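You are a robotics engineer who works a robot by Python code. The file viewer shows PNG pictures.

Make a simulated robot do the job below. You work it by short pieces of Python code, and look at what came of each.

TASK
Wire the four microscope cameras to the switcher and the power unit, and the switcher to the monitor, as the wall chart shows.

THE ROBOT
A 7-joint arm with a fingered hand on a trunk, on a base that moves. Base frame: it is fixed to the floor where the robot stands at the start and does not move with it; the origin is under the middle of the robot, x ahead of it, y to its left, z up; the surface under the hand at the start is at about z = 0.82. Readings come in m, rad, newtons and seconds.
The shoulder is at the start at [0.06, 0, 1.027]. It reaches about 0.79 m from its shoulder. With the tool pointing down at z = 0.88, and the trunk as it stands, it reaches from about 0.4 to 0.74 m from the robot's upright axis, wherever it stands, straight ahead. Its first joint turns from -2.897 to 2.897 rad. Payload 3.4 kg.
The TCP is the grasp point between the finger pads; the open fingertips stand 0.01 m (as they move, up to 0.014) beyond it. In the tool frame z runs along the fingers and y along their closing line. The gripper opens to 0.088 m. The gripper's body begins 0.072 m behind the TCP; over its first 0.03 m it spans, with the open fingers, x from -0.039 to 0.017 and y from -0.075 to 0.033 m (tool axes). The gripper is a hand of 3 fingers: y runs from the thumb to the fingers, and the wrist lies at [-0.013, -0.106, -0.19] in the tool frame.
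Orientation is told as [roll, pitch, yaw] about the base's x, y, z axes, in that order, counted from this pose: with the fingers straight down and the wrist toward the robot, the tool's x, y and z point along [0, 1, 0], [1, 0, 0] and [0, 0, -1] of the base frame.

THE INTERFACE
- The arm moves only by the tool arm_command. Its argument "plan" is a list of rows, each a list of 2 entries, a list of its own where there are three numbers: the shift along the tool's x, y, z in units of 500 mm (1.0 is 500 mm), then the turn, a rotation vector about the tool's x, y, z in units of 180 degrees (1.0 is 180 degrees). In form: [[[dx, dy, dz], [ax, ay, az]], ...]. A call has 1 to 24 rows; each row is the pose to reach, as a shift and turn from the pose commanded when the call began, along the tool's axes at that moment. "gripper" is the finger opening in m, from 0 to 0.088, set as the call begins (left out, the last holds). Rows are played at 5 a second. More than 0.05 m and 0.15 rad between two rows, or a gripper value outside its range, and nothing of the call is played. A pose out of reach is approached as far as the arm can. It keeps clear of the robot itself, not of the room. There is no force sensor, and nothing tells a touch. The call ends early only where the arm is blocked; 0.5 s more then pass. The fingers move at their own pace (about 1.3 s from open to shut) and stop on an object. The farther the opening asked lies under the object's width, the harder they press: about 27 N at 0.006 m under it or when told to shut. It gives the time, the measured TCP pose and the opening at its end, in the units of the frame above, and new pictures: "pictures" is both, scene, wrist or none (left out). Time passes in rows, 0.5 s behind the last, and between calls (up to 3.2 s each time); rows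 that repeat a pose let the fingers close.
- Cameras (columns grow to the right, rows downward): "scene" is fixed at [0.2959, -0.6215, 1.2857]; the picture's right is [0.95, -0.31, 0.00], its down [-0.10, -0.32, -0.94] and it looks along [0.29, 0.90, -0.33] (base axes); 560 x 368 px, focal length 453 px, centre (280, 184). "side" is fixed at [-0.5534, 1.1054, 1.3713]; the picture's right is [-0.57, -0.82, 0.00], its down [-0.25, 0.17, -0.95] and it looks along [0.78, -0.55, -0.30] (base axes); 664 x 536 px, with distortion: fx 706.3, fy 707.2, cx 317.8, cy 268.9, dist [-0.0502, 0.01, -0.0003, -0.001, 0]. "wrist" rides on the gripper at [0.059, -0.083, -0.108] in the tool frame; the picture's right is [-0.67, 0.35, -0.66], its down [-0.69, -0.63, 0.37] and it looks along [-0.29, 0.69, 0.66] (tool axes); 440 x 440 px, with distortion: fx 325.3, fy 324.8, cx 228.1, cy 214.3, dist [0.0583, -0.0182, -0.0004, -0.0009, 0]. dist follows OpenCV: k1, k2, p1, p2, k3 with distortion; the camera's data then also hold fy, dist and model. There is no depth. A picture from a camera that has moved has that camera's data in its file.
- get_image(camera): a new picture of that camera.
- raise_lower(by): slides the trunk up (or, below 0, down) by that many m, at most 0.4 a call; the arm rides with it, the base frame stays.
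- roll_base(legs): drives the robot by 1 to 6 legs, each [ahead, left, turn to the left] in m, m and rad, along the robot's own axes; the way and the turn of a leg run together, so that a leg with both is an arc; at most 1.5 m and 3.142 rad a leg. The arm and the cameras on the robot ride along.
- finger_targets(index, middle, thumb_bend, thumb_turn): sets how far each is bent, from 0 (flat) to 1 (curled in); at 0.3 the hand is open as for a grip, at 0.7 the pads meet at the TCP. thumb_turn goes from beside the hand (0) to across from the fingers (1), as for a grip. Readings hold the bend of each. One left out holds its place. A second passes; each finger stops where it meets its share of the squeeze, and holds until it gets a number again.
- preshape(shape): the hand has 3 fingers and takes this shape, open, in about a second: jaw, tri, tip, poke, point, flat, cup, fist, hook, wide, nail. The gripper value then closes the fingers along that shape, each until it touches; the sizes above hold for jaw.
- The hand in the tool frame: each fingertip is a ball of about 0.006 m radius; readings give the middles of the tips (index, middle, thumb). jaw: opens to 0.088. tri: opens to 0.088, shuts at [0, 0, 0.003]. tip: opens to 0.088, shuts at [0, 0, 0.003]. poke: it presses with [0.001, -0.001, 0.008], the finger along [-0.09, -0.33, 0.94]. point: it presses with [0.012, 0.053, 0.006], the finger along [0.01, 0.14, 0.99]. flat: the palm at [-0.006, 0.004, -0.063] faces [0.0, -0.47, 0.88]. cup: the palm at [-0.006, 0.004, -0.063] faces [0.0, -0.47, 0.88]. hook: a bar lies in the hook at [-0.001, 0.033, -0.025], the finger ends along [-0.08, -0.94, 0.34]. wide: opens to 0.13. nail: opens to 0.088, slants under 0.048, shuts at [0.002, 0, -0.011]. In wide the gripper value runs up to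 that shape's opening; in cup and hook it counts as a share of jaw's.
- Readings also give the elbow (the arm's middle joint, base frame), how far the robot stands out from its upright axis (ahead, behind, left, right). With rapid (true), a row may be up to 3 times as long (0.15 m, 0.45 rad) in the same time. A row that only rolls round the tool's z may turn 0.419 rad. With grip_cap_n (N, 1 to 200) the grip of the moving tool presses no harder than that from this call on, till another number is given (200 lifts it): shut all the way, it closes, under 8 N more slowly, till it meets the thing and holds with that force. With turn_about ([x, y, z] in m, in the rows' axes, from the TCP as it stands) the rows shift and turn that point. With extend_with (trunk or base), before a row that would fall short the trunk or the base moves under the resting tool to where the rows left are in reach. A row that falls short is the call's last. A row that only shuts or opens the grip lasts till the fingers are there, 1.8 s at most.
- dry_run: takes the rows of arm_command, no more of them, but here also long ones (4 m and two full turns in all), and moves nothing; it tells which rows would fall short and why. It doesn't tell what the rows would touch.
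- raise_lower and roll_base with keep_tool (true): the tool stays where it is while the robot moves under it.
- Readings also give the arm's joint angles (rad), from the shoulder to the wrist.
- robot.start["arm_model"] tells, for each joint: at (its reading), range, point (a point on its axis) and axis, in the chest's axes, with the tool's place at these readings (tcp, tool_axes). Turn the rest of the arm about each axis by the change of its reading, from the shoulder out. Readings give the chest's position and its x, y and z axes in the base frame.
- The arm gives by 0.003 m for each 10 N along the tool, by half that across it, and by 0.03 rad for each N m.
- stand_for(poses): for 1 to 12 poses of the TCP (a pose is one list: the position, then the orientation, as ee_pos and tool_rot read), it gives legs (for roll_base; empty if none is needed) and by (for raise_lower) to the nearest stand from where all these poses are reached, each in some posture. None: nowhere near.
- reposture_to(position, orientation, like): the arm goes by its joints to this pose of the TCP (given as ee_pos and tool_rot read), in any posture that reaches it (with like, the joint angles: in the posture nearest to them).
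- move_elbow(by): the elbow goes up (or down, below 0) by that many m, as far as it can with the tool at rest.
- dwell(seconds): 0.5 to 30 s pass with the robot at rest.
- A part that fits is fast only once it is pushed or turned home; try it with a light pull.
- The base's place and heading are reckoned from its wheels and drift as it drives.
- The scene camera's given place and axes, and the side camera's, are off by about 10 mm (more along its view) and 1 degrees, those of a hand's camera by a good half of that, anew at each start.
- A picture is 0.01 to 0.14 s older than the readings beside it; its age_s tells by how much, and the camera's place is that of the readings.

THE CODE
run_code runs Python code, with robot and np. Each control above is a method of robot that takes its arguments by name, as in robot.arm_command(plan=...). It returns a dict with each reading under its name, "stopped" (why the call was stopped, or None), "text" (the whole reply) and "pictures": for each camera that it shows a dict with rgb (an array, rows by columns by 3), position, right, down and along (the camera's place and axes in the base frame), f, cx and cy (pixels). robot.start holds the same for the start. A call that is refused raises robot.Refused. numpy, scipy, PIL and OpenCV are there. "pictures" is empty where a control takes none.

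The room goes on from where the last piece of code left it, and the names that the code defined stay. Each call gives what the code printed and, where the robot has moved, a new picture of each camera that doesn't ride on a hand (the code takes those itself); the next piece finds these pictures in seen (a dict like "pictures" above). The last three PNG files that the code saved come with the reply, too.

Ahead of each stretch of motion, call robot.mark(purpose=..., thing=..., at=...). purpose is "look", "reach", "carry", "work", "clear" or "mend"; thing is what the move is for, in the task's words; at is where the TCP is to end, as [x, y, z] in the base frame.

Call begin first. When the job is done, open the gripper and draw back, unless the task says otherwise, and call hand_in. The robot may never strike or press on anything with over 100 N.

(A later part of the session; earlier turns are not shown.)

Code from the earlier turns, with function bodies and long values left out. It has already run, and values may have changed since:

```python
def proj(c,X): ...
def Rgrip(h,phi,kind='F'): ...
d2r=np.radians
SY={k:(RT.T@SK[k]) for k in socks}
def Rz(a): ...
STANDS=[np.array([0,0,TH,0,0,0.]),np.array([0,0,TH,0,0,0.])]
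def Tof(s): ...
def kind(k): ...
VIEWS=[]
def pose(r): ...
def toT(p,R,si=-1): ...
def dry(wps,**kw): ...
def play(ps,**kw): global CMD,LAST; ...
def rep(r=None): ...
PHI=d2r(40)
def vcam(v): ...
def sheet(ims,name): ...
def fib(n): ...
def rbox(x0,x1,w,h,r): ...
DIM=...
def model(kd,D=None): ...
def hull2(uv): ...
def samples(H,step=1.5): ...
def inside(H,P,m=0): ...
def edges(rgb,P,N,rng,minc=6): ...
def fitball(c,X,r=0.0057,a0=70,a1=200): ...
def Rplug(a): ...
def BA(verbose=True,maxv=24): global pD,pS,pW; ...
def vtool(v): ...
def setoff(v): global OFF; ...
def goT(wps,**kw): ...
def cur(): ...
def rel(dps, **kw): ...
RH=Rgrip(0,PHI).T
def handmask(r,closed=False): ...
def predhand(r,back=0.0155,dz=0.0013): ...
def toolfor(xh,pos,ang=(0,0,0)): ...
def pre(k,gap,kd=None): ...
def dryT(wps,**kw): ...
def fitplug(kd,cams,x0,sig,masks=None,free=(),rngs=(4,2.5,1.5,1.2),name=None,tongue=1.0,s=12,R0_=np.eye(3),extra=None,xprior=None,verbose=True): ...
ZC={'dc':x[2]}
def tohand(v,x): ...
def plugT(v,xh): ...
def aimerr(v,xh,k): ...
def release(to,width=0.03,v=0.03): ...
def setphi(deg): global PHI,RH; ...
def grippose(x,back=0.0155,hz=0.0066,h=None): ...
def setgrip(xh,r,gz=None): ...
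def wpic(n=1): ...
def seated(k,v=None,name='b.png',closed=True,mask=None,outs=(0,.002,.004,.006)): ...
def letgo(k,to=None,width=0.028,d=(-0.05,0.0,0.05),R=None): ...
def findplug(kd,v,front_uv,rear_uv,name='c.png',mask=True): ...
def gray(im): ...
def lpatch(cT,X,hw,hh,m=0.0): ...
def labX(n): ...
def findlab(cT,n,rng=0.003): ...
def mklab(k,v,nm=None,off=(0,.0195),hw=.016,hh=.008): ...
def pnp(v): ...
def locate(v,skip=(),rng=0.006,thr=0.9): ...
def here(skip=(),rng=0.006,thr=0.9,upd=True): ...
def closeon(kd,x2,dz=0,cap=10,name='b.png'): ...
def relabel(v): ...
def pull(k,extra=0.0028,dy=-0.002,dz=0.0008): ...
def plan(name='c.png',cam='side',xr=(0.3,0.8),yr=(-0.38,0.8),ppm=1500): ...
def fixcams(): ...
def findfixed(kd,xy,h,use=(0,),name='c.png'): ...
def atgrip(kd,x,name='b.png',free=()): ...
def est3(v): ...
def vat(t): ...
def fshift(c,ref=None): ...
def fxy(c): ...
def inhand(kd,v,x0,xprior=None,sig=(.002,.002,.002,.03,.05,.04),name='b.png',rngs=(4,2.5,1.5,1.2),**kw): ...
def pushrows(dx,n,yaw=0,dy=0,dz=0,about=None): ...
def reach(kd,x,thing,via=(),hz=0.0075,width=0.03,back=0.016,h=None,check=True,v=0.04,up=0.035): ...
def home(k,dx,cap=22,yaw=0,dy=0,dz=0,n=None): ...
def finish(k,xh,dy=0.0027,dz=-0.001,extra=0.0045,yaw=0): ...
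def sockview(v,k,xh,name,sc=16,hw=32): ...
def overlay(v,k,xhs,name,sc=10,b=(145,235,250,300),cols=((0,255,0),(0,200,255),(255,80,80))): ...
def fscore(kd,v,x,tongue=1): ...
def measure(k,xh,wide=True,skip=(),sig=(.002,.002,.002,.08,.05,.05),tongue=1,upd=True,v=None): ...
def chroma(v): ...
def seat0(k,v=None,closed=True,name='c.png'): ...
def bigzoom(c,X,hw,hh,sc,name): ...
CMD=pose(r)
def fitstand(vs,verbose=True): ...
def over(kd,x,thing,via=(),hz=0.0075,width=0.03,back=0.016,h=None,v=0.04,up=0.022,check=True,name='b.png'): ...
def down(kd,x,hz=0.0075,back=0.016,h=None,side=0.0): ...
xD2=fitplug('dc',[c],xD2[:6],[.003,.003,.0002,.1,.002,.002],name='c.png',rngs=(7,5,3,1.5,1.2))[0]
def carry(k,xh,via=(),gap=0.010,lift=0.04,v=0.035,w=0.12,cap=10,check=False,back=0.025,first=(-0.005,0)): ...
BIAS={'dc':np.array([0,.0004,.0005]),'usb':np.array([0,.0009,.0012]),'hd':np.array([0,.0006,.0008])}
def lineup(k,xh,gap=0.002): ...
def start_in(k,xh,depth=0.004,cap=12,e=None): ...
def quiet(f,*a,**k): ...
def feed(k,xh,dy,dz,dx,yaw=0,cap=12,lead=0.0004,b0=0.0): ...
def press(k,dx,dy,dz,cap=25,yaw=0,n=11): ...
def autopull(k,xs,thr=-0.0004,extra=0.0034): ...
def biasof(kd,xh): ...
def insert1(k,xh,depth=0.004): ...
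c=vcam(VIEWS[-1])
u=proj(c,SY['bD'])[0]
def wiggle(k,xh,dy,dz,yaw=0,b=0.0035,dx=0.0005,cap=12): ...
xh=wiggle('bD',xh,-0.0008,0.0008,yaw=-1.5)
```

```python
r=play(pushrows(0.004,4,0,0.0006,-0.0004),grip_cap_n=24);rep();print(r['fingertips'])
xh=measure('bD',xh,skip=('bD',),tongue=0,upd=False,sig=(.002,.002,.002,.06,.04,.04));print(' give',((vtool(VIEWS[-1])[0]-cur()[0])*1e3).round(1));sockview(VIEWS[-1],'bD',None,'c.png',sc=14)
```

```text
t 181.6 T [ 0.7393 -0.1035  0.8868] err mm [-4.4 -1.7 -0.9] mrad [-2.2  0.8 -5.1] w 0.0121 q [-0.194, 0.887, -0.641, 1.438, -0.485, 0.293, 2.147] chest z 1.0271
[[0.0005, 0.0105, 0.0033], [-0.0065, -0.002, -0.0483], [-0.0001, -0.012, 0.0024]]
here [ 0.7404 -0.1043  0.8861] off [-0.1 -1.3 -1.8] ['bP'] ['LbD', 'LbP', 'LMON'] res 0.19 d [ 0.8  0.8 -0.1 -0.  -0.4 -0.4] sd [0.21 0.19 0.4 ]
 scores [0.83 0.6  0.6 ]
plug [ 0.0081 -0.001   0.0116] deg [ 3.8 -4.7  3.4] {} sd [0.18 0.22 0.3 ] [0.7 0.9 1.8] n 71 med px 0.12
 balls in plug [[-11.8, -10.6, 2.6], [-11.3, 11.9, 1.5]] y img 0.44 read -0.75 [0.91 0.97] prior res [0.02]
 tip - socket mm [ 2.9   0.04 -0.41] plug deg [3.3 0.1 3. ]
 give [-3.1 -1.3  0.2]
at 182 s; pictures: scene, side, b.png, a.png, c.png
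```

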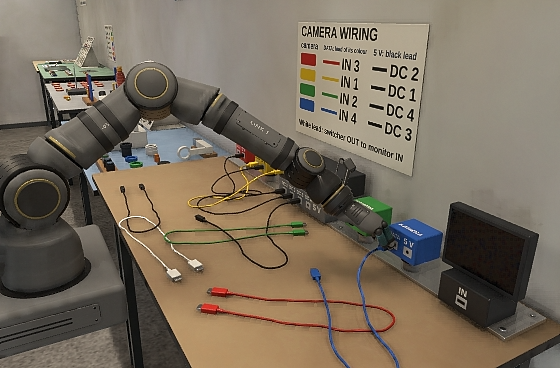

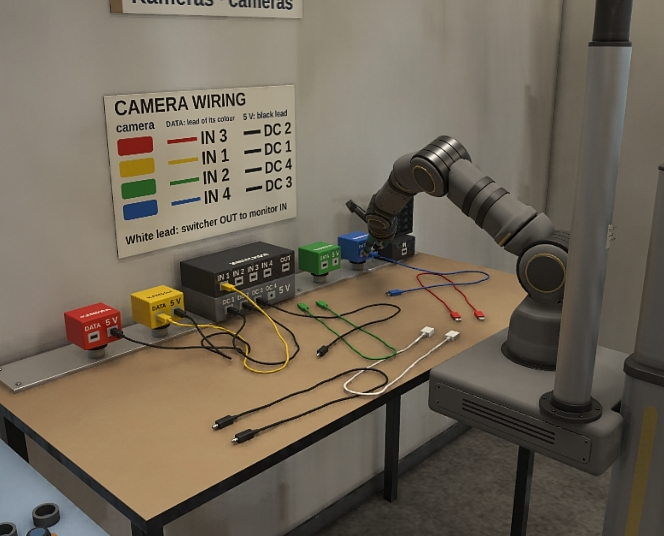

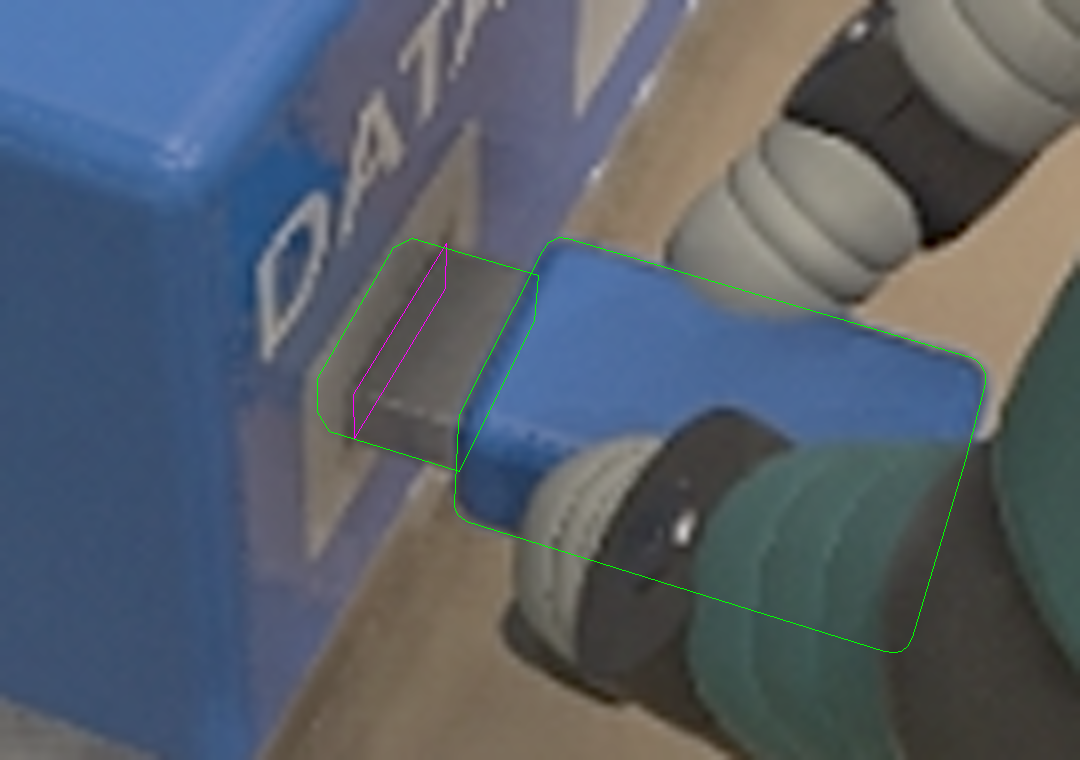

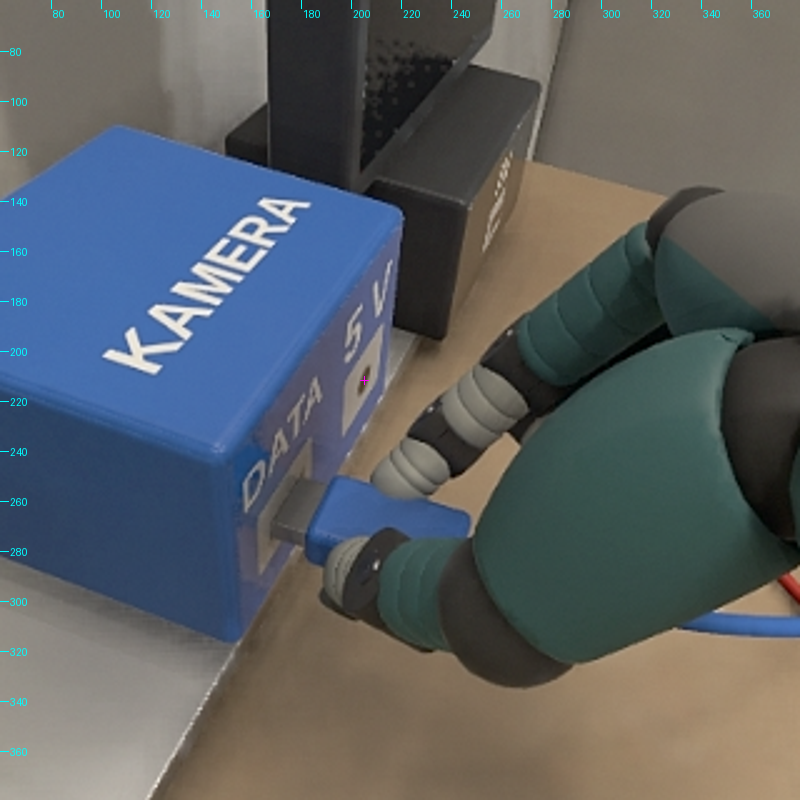

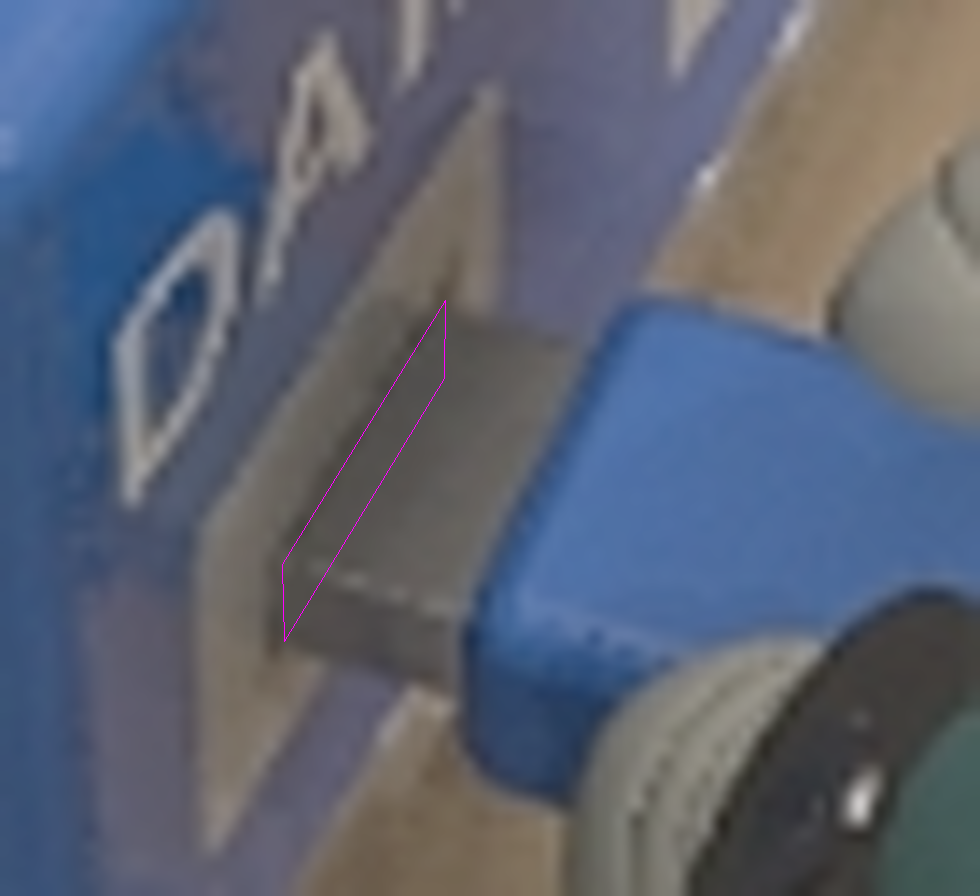

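```python
xs=press('bD',0.0061+0.003,0.0026,-0.0009,n=9);xs=autopull('bD',xs)
```

```text
t 183.6 T [ 0.7482 -0.102   0.8871] err mm [-4.6 -2.9  0.3] mrad [-3.2  1.8 -8.2] w 0.0119 q [-0.154, 0.894, -0.583, 1.389, -0.546, 0.333, 2.185] chest z 1.0254
[[0.0002, 0.0115, 0.0031], [-0.0072, -0.0024, -0.0502], [0.0005, -0.0106, 0.0021]]
here [ 0.7475 -0.1032  0.8865] off [-0.1 -1.3 -1.8] ['bP'] ['LbP', 'LMON'] res 0.14 d [ 0.3  0.2 -0.4  0.2 -0.   0.1] sd [0.21 0.2  0.42]
 tips - socket [[-10.6, -11.8, 2.1], [-10.7, 10.3, 2.8]] give [-5.2 -2.9  1.5]
 seat bD face - panel mm [-0.76 -0.03  0.05] deg [1.3 0.9 0.2] score 0.72
NOT HOME
at 184 s; pictures: scene, side, a.png, b.png
```

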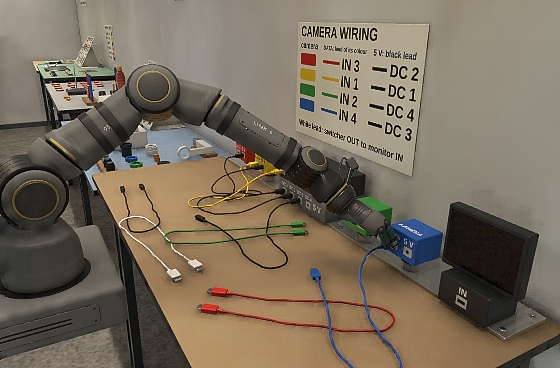

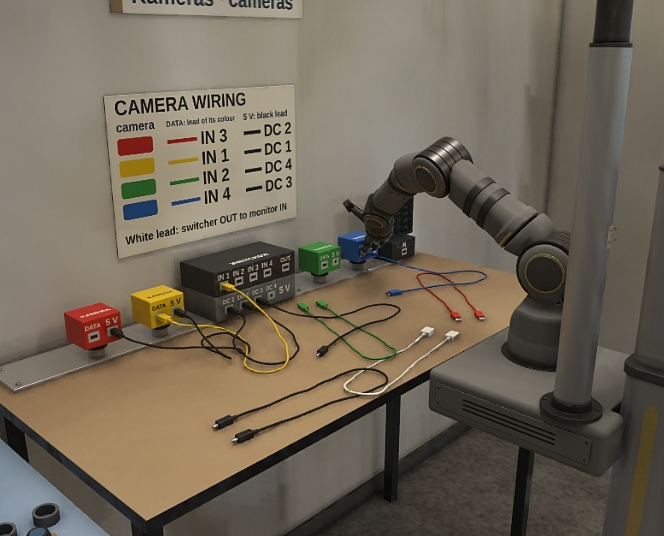

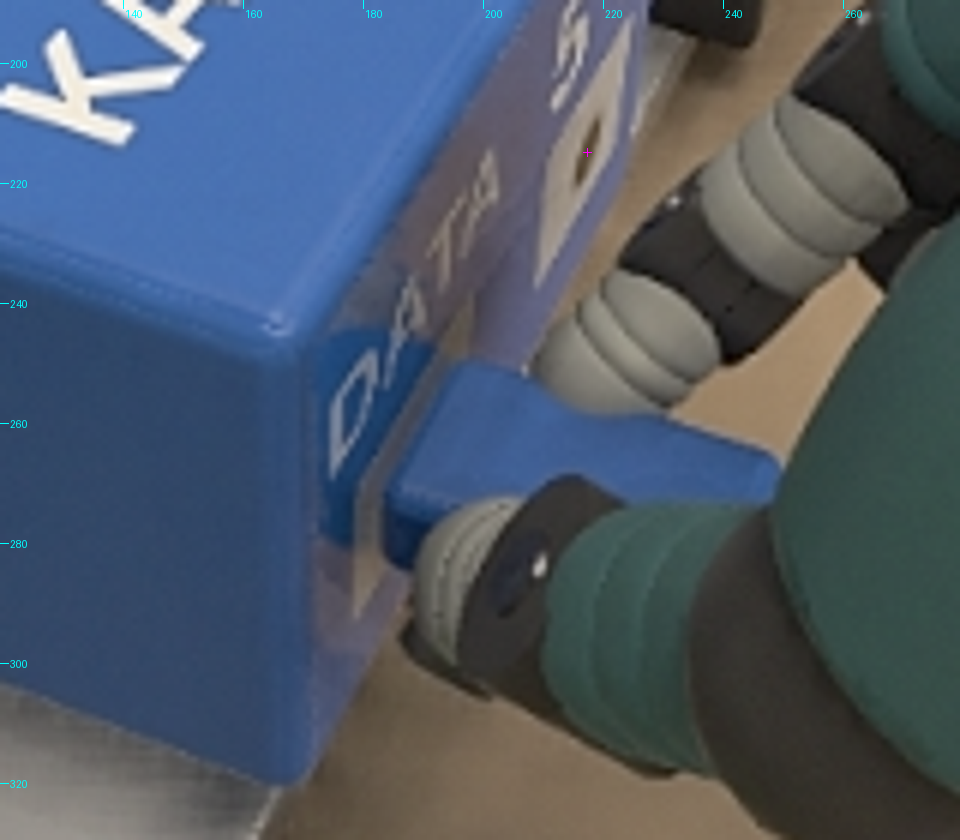

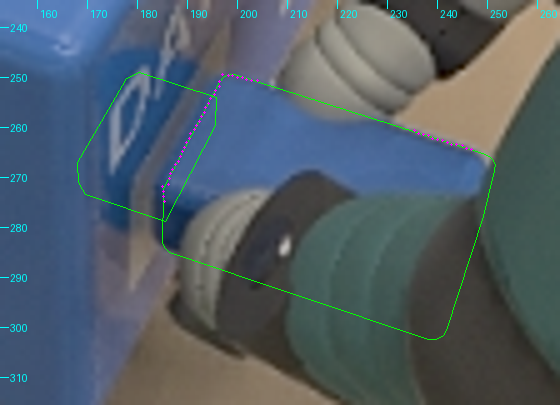

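```python
xs=seat0('bD');xs2=seated('bD',chroma(VIEWS[-1]),outs=(0,))
overlay(VIEWS[-1],'bD',[tohand(VIEWS[-1],np.r_[SY['bD'],0.02,0,0])],'a.png',sc=12,b=(165,235,255,300))
```

```text
seat0 bD [ 0.08  0.04 -0.01] [1.  1.7 1.1]
 seat bD face - panel mm [ 0.06 -0.15 -0.11] deg [0.7 1.2 2.1] score 0.98
at 184 s; pictures: c.png, b.png, a.png
```

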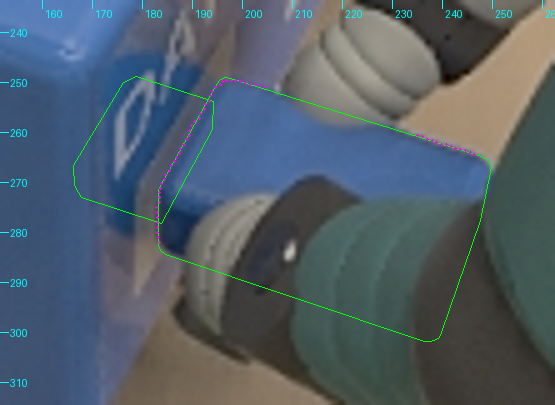

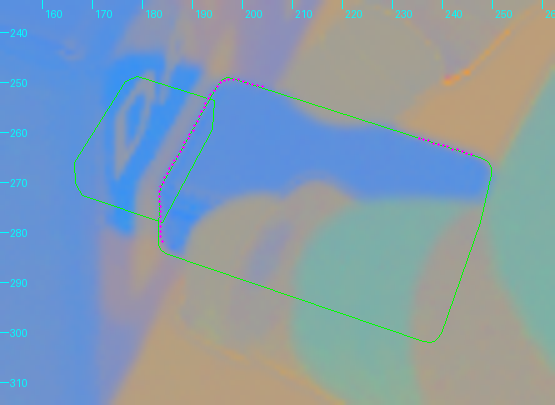

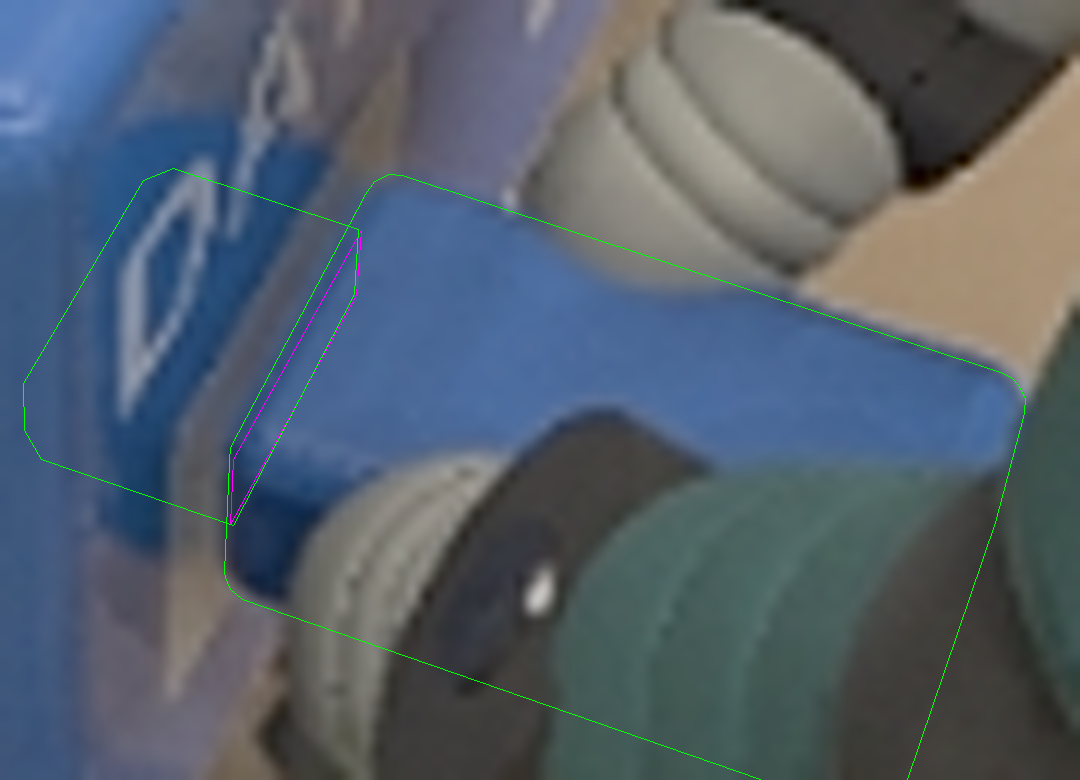

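```python
def seated(k,v=None,name='b.png',closed=True,mask=None,outs=(0,.002,.004,.006)):
    v=v or VIEWS[-1];kd=kind(k);best=None;c=vcam(v);m=handmask(v['r'],closed) if mask is None else mask
    for out,rg in [(0,(1.5,1.2))]+[(o,(3,2,1.2)) for o in outs]:
        x,ims=fitplug(kd,[c],np.r_[SY[k]-[out,0,0],0,0,0],[.002,.0005,.0005,.06,.06,.06],[m],tongue=0,rngs=rg,verbose=False)
        H=hull2(proj(c,model(kd)[0]@Rplug(x[3:6]).T+x[:3]));P,N=samples(H,1.0);kp=~m[np.clip(P[:,1].round().astype(int),0,439),np.clip(P[:,0].round().astype(int),0,439)]
        E,ok,b=edges(c['rgb'].astype(float),P[kp],N[kp],1.2);sc=np.mean(ok*(np.linalg.norm(E-P[kp],axis=1)<.6)*np.minimum(1,b/25))
        if best is None or sc>best[0]: best=(sc,x,ims)
    sc,x,ims=best
    if name: sheet(ims,name)
    print(' seat',k,'face - panel mm',((x[:3]-SY[k])*1e3).round(2),'deg',np.degrees(x[3:6]).round(1),'score',round(sc,2));return x
xs=autopull('bD',xs)
xD2b=findfixed('dc',xD2[:2],107,use=(0,1),name=None)
```

```text
t 185.6 T [ 0.7433 -0.1021  0.8868] err mm [-0.8  0.  -1.2] mrad [-3.3 -2.2 -2.1] w 0.0121 q [-0.168, 0.878, -0.6, 1.428, -0.553, 0.304, 2.192] chest z 1.0259
[[0.0013, 0.0112, 0.003], [-0.0067, -0.0019, -0.0498], [0.0024, -0.0125, 0.0031]]
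here [ 0.744  -0.1029  0.8862] off [-0.1 -1.3 -1.8] ['bP'] ['LbD', 'LbP', 'LMON'] res 0.13 d [-1.8 -0.3 -0.5  0.4  0.6  0.6] sd [0.2  0.21 0.44]
 seat bD face - panel mm [ 0.02  0.14 -0.31] deg [-1.1 -0.4  2.5] score 0.74
PULLED give [-0.1  0.5  0. ]
plug [0.5018 0.3228 0.8263] deg [107.7  -0.    0. ] {} sd [0.5  0.65 0.18] [1.7 0.1 0.1] n 55 med px 0.13
at 186 s; pictures: scene, side, a.png, b.png
```

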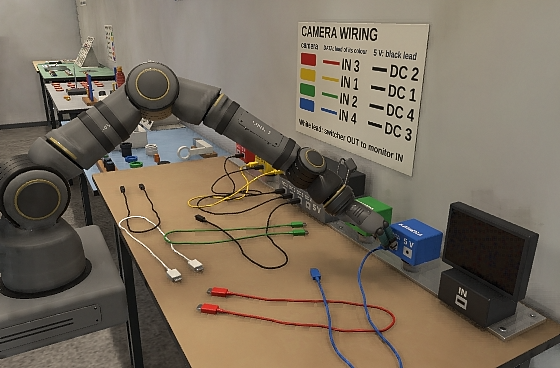

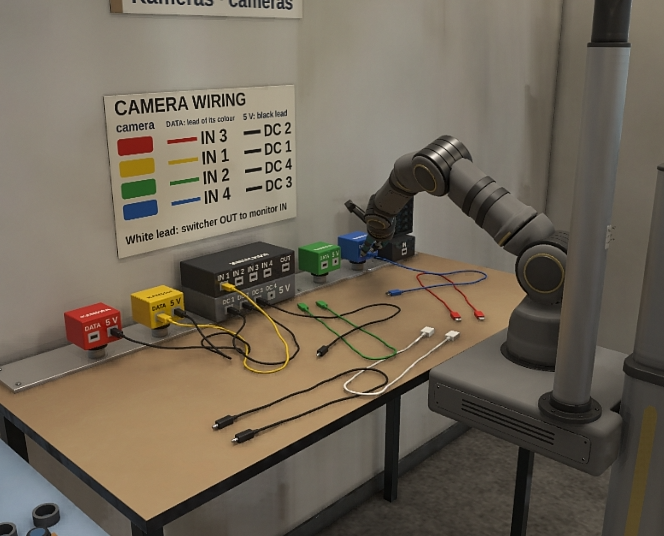

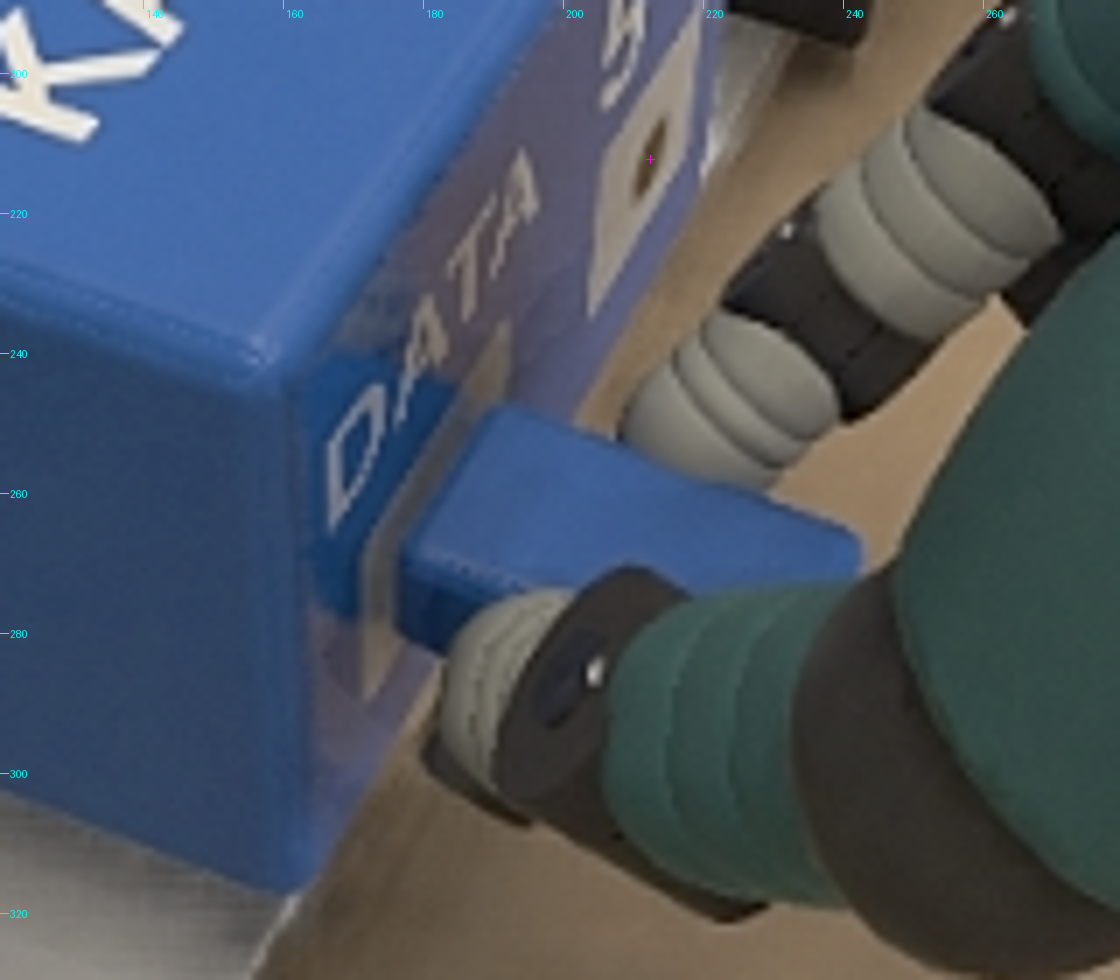

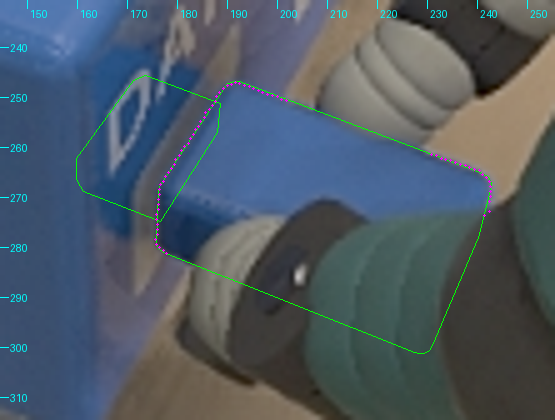

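```python
v=letgo('bD',d=(-0.06,0.02,0.05),width=0.028,R=Rgrip(d2r(12),PHI));relabel(v)
OFF=(np.array([-.0005,-.001,-.0015]),np.eye(3))
x=np.r_[0.5026,0.3215,ZC['dc'],d2r(107.3),0,0]
x2=reach('dc',x,'black lead of the blue camera, free plug',via=[(np.array([0.55,0.2,0.92]),Rgrip(d2r(80),PHI))],width=0.028,hz=0.008,back=0.017,h=d2r(104))
```

```text
t 188.7 T [ 0.6837 -0.0836  0.9371] err mm [-0.4 -1.5 -0.9] mrad [ 2.1 -2.9  0.8] w 0.0275 q [-0.312, 0.553, -0.768, 1.866, -0.668, -0.04, 2.107] chest z 1.0259
here [ 0.684  -0.084   0.9362] off [-0.1 -2.  -1.8] ['bP', 'MON'] ['LbD', 'LbP', 'LMON'] res 0.08 d [-0.6  1.   0.5 -0.1  0.2 -0.4] sd [0.3  0.27 0.38]
 seat bD face - panel mm [ 0.31 -0.08 -0.53] deg [-0.3 -0.1  1.4] score 0.82
14 every row is in reach
fingertips at the last pose, as now bent (base frame): [[0.462, 0.401, 0.829], [0.455, 0.36, 0.856], [0.424, 0.385, 0.83]]
t 192.1 T [0.5085 0.3028 0.8304] err mm [-0.2 -1.6 -2. ] mrad [-0.4 -3.1 -4. ] w 0.0275 q [-0.63, 0.536, -0.545, 2.335, -1.079, -0.956, 1.506] chest z 1.0262
here [0.509  0.3026 0.8307] off [ 0.4 -1.9 -1.6] [] ['LDC1', 'LDC2'] res 0.11 d [ 0.  -2.1 -1.  -0.8 -0.1  0.2] sd [0.51 0.39 0.46]
plug [0.5031 0.3212 0.8265] deg [107.5  -0.    0. ] {} sd [0.11 0.12 0.18] [0.2 0.1 0.1] n 166 med px 0.14
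balls in plug frame [[-18.0, -20.4, 2.1], [-15.5, 20.8, 2.7]] height [7.9 8.5]
 z by size - rest z, mm 0.45
at 192 s; pictures: scene, side, a.png, b.png
```

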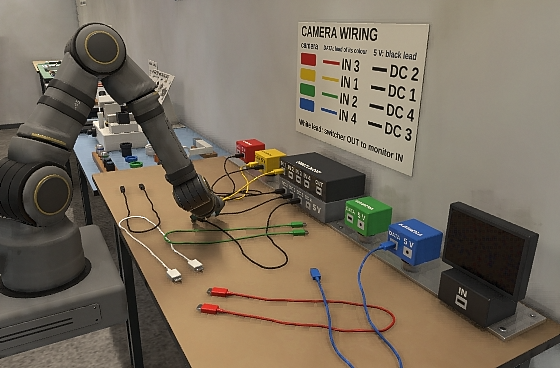

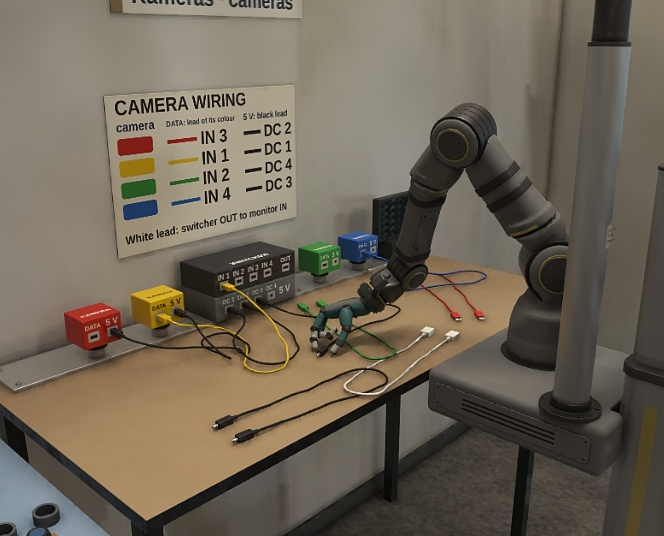

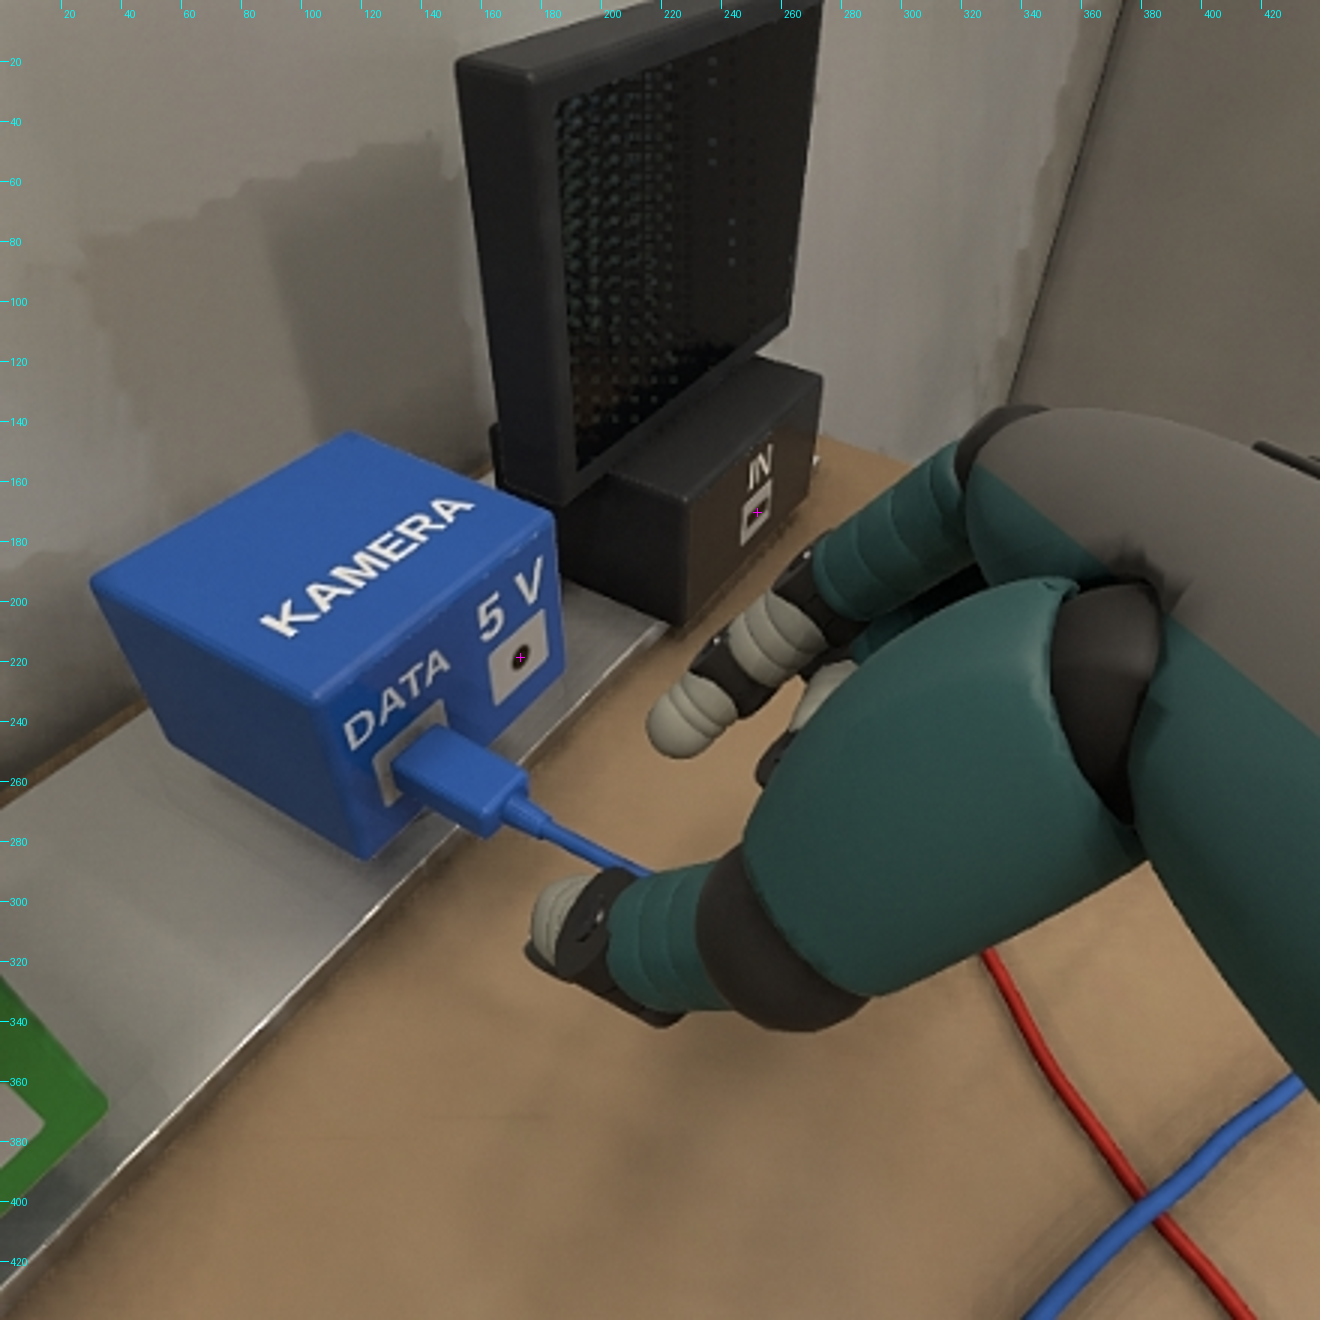

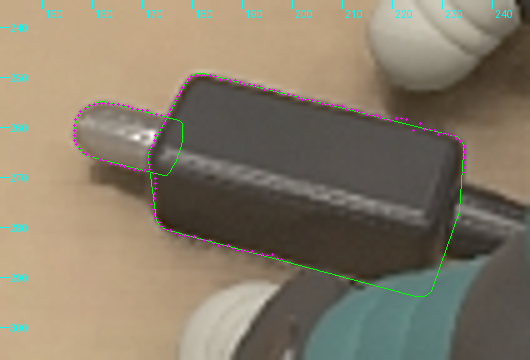

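```python
xh=closeon('dc',x2,-0.0008,cap=10);b=biasof('dc',xh)
OFF=(np.array([-.0002,-.0012,-.0017]),np.eye(3))
xc=xh.copy();xc[4]=d2r(-2)
via=[(np.array([0.60,0.18,0.905]),Rgrip(d2r(65),PHI)),(np.array([0.68,-0.01,0.925]),Rgrip(d2r(22),PHI)),(np.array([0.695,-0.125,0.92]),Rgrip(d2r(2),PHI))]
carry('bP',xc,via,check=True,lift=0.05,back=0.018)
```

```text
t 193.8 T [0.5088 0.303  0.8295] err mm [ 0.2 -1.5 -2.1] mrad [-0.4 -3.1 -6. ] w 0.0096 q [-0.628, 0.541, -0.543, 2.332, -1.075, -0.958, 1.504] chest z 1.0262
[[0.0008, 0.0106, 0.0031], [-0.0065, -0.0031, -0.0453], [0.001, -0.0099, 0.0028]] [0.1 0.  1. ]
here [0.5092 0.3034 0.8293] off [ 0.4 -1.9 -1.6] [] ['LDC1', 'LDC2'] res 0.08 d [ 0.2 -1.1 -0.9 -0.5 -0.1  0.1] sd [0.43 0.39 0.45]
plug [0.5033 0.322  0.8265] deg [106.9   0.3   0.4] {} sd [0.09 0.11 0.15] [0.5 0.5 1.2] n 115 med px 0.15
 in hand [ 0.0127 -0.0012  0.0151] [3.1 0.2 0.5] balls [[-17.5, -10.9, 1.0], [-16.4, 9.6, 1.2]] {'g': array([-0.0169,  0.    ,  0.0011]), 'z': np.float64(0.002921330242626228)}
 bias tip [ 0.38 -0.59 -0.85] face [ 0.38 -0.61 -0.84] deg [0.1 0.  0.8]
19 every row is in reach
fingertips at the last pose, as now bent (base frame): [[0.737, -0.018, 0.884], [0.699, -0.01, 0.916], [0.735, 0.002, 0.884]]
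at 194 s; pictures: scene, side, b.png
```

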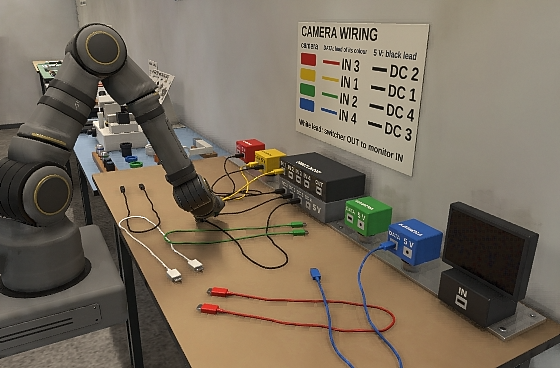

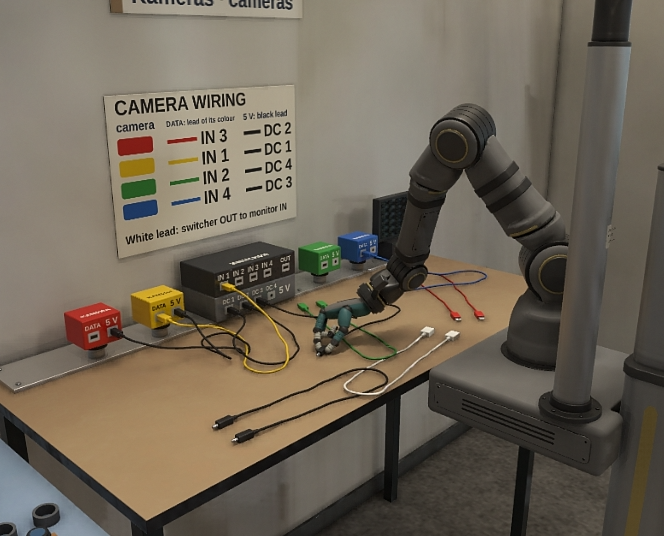

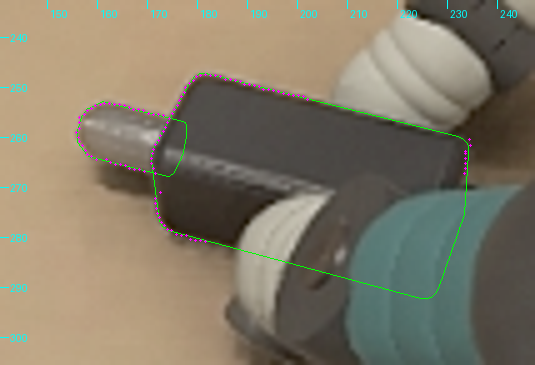

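```python
r=carry('bP',xc,via,lift=0.05,back=0.018,first=(0.005,-0.012))
xh=measure('bP',xh)
```

```text
t 198.2 T [ 0.7218 -0.1405  0.8853] err mm [ 0.2 -0.6 -2.1] mrad [6.  0.3 0.4] w 0.0083 q [-0.202, 0.913, -0.756, 1.504, -0.269, 0.175, 2.016] chest z 1.0262
[[0.0008, 0.0106, 0.0031], [-0.0069, -0.0022, -0.0494], [0.0012, -0.0102, 0.0021]] [1.  0.  2.8]
here [ 0.722  -0.1426  0.8844] off [ 0.4 -2.6 -2.9] ['bP', 'MON'] ['LbD', 'LbP', 'LMON'] res 0.2 d [ 0.9  0.2 -0.4  0.3  0.1 -0.4] sd [0.22 0.18 0.25]
 scores [0.39 0.87 0.87]
plug [0.0136 0.0001 0.0148] deg [-0.3 -4.   3.4] {} sd [0.09 0.16 0.22] [0.4 0.6 1.4] n 125 med px 0.14
 balls in plug [[-17.2, -10.4, 2.0], [-17.6, 10.4, 1.8]] y img 0.37 read 0.20 [0.95 0.94] prior res [-0.1]
 tip - socket mm [-8.99 -3.39 -0.08] plug deg [-3.3 -2.   3.1]
at 198 s; pictures: scene, side, b.png, a.png
```

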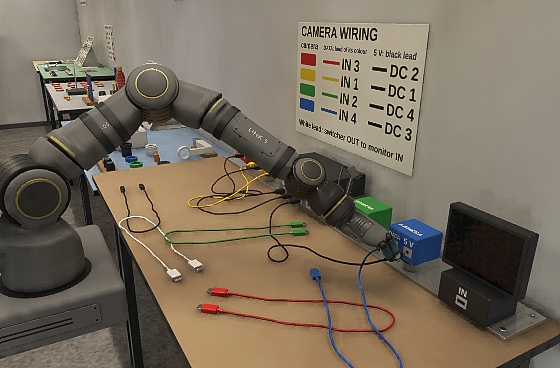

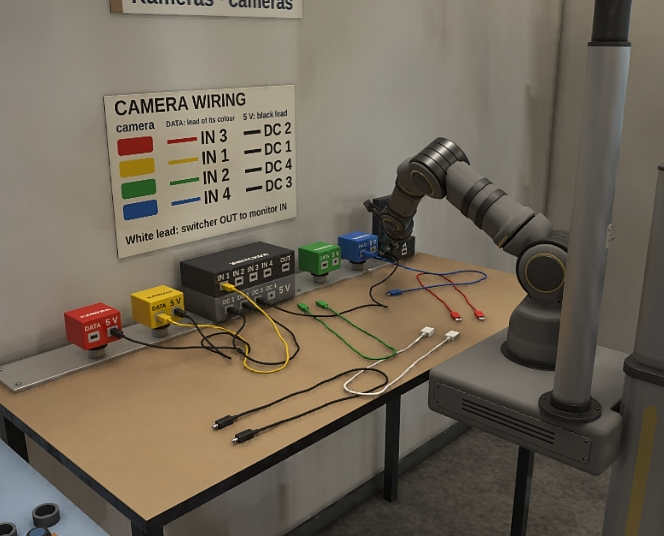

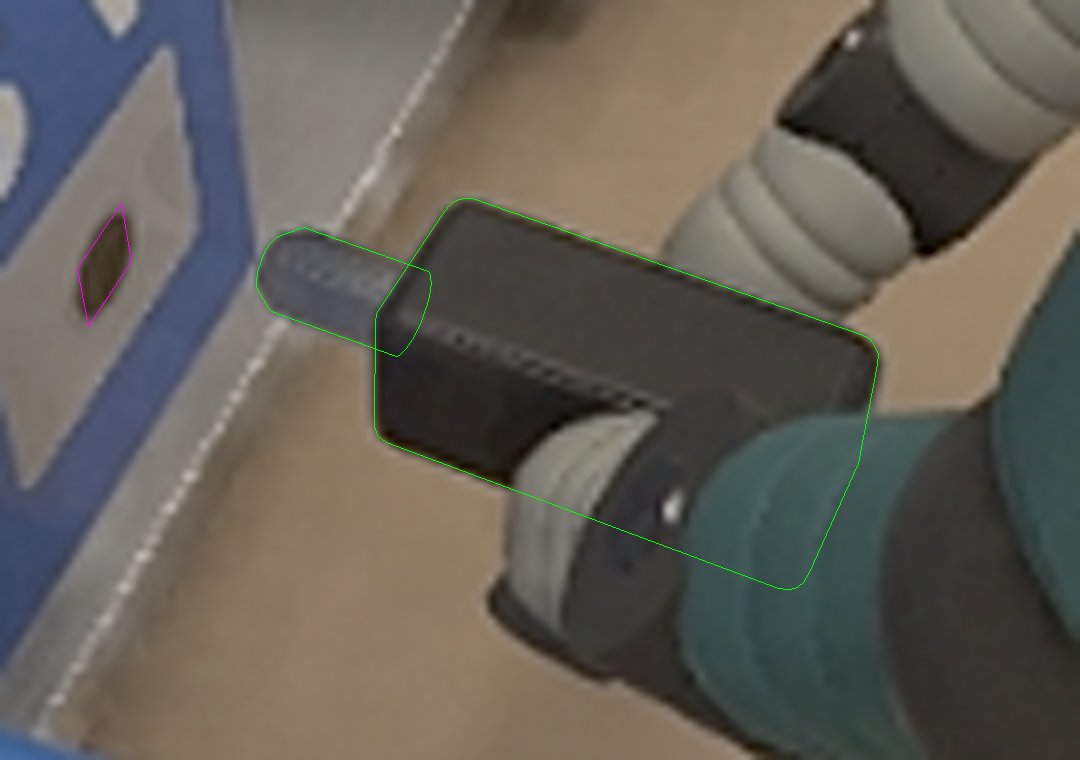

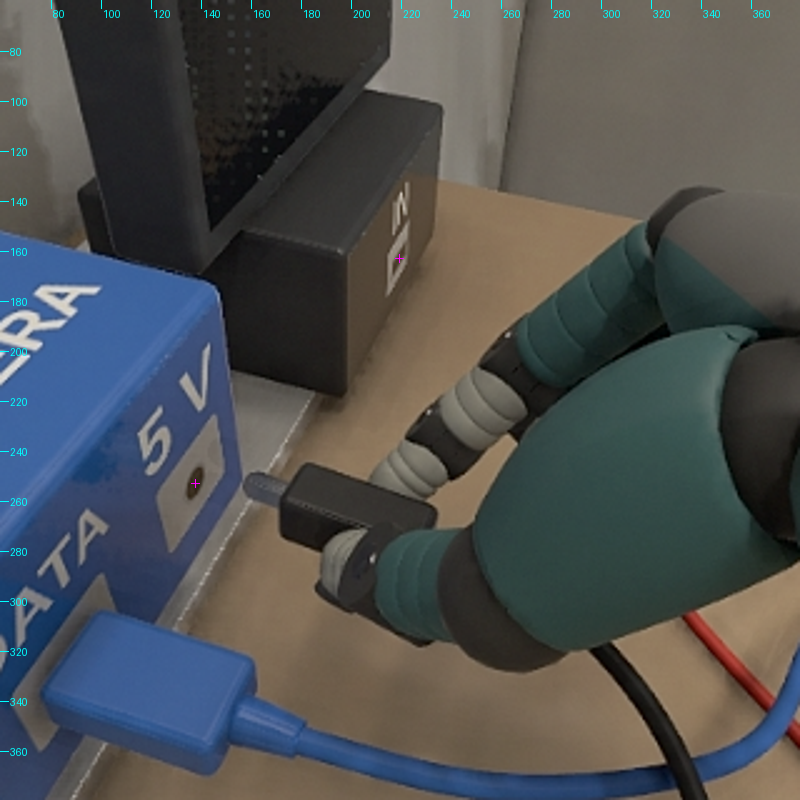

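```python
BIAS['dc']=np.array([0,-.0002,-.0002]);xh=insert1('bP',xh)
```

```text
t 199.4 T [ 0.7284 -0.1386  0.8875] err mm [-0.2 -0.3 -0.7] mrad [-1.1 -1.4 -3.7] w 0.0106 q [-0.222, 0.939, -0.778, 1.484, -0.298, 0.169, 1.99] chest z 1.0262
[[0.0008, 0.0106, 0.0031], [-0.0068, -0.0021, -0.048], [0.0012, -0.0102, 0.0021]]
here [ 0.7284 -0.1402  0.8865] off [-0.2 -1.9 -1.7] ['MON'] ['LbD', 'LbP', 'LMON'] res 0.16 d [ 0.  -0.1 -0.5  0.4 -0.   0.5] sd [0.22 0.18 0.28]
 scores [0.78 0.77 0.77]
plug [0.014  0.0006 0.0145] deg [-1.6 -5.7  3.8] {} sd [0.1  0.16 0.22] [0.4 0.6 1. ] n 123 med px 0.15
 balls in plug [[-17.1, -10.4, 2.0], [-17.9, 10.4, 1.7]] y img 0.45 read 0.20 [0.94 0.95] prior res [-0.09]
 tip - socket mm [-2.49 -0.25  1.87] plug deg [-1.4 -1.8 -0.1]
 tip - socket mm [-2.49 -0.25  1.87] plug deg [-1.4 -1.8 -0.1]
 tip - socket mm [-2.59  0.38  1.06] plug deg [-0.2 -0.1 -0.4]
NOT STARTED
at 200 s; pictures: scene, side, b.png, a.png
```

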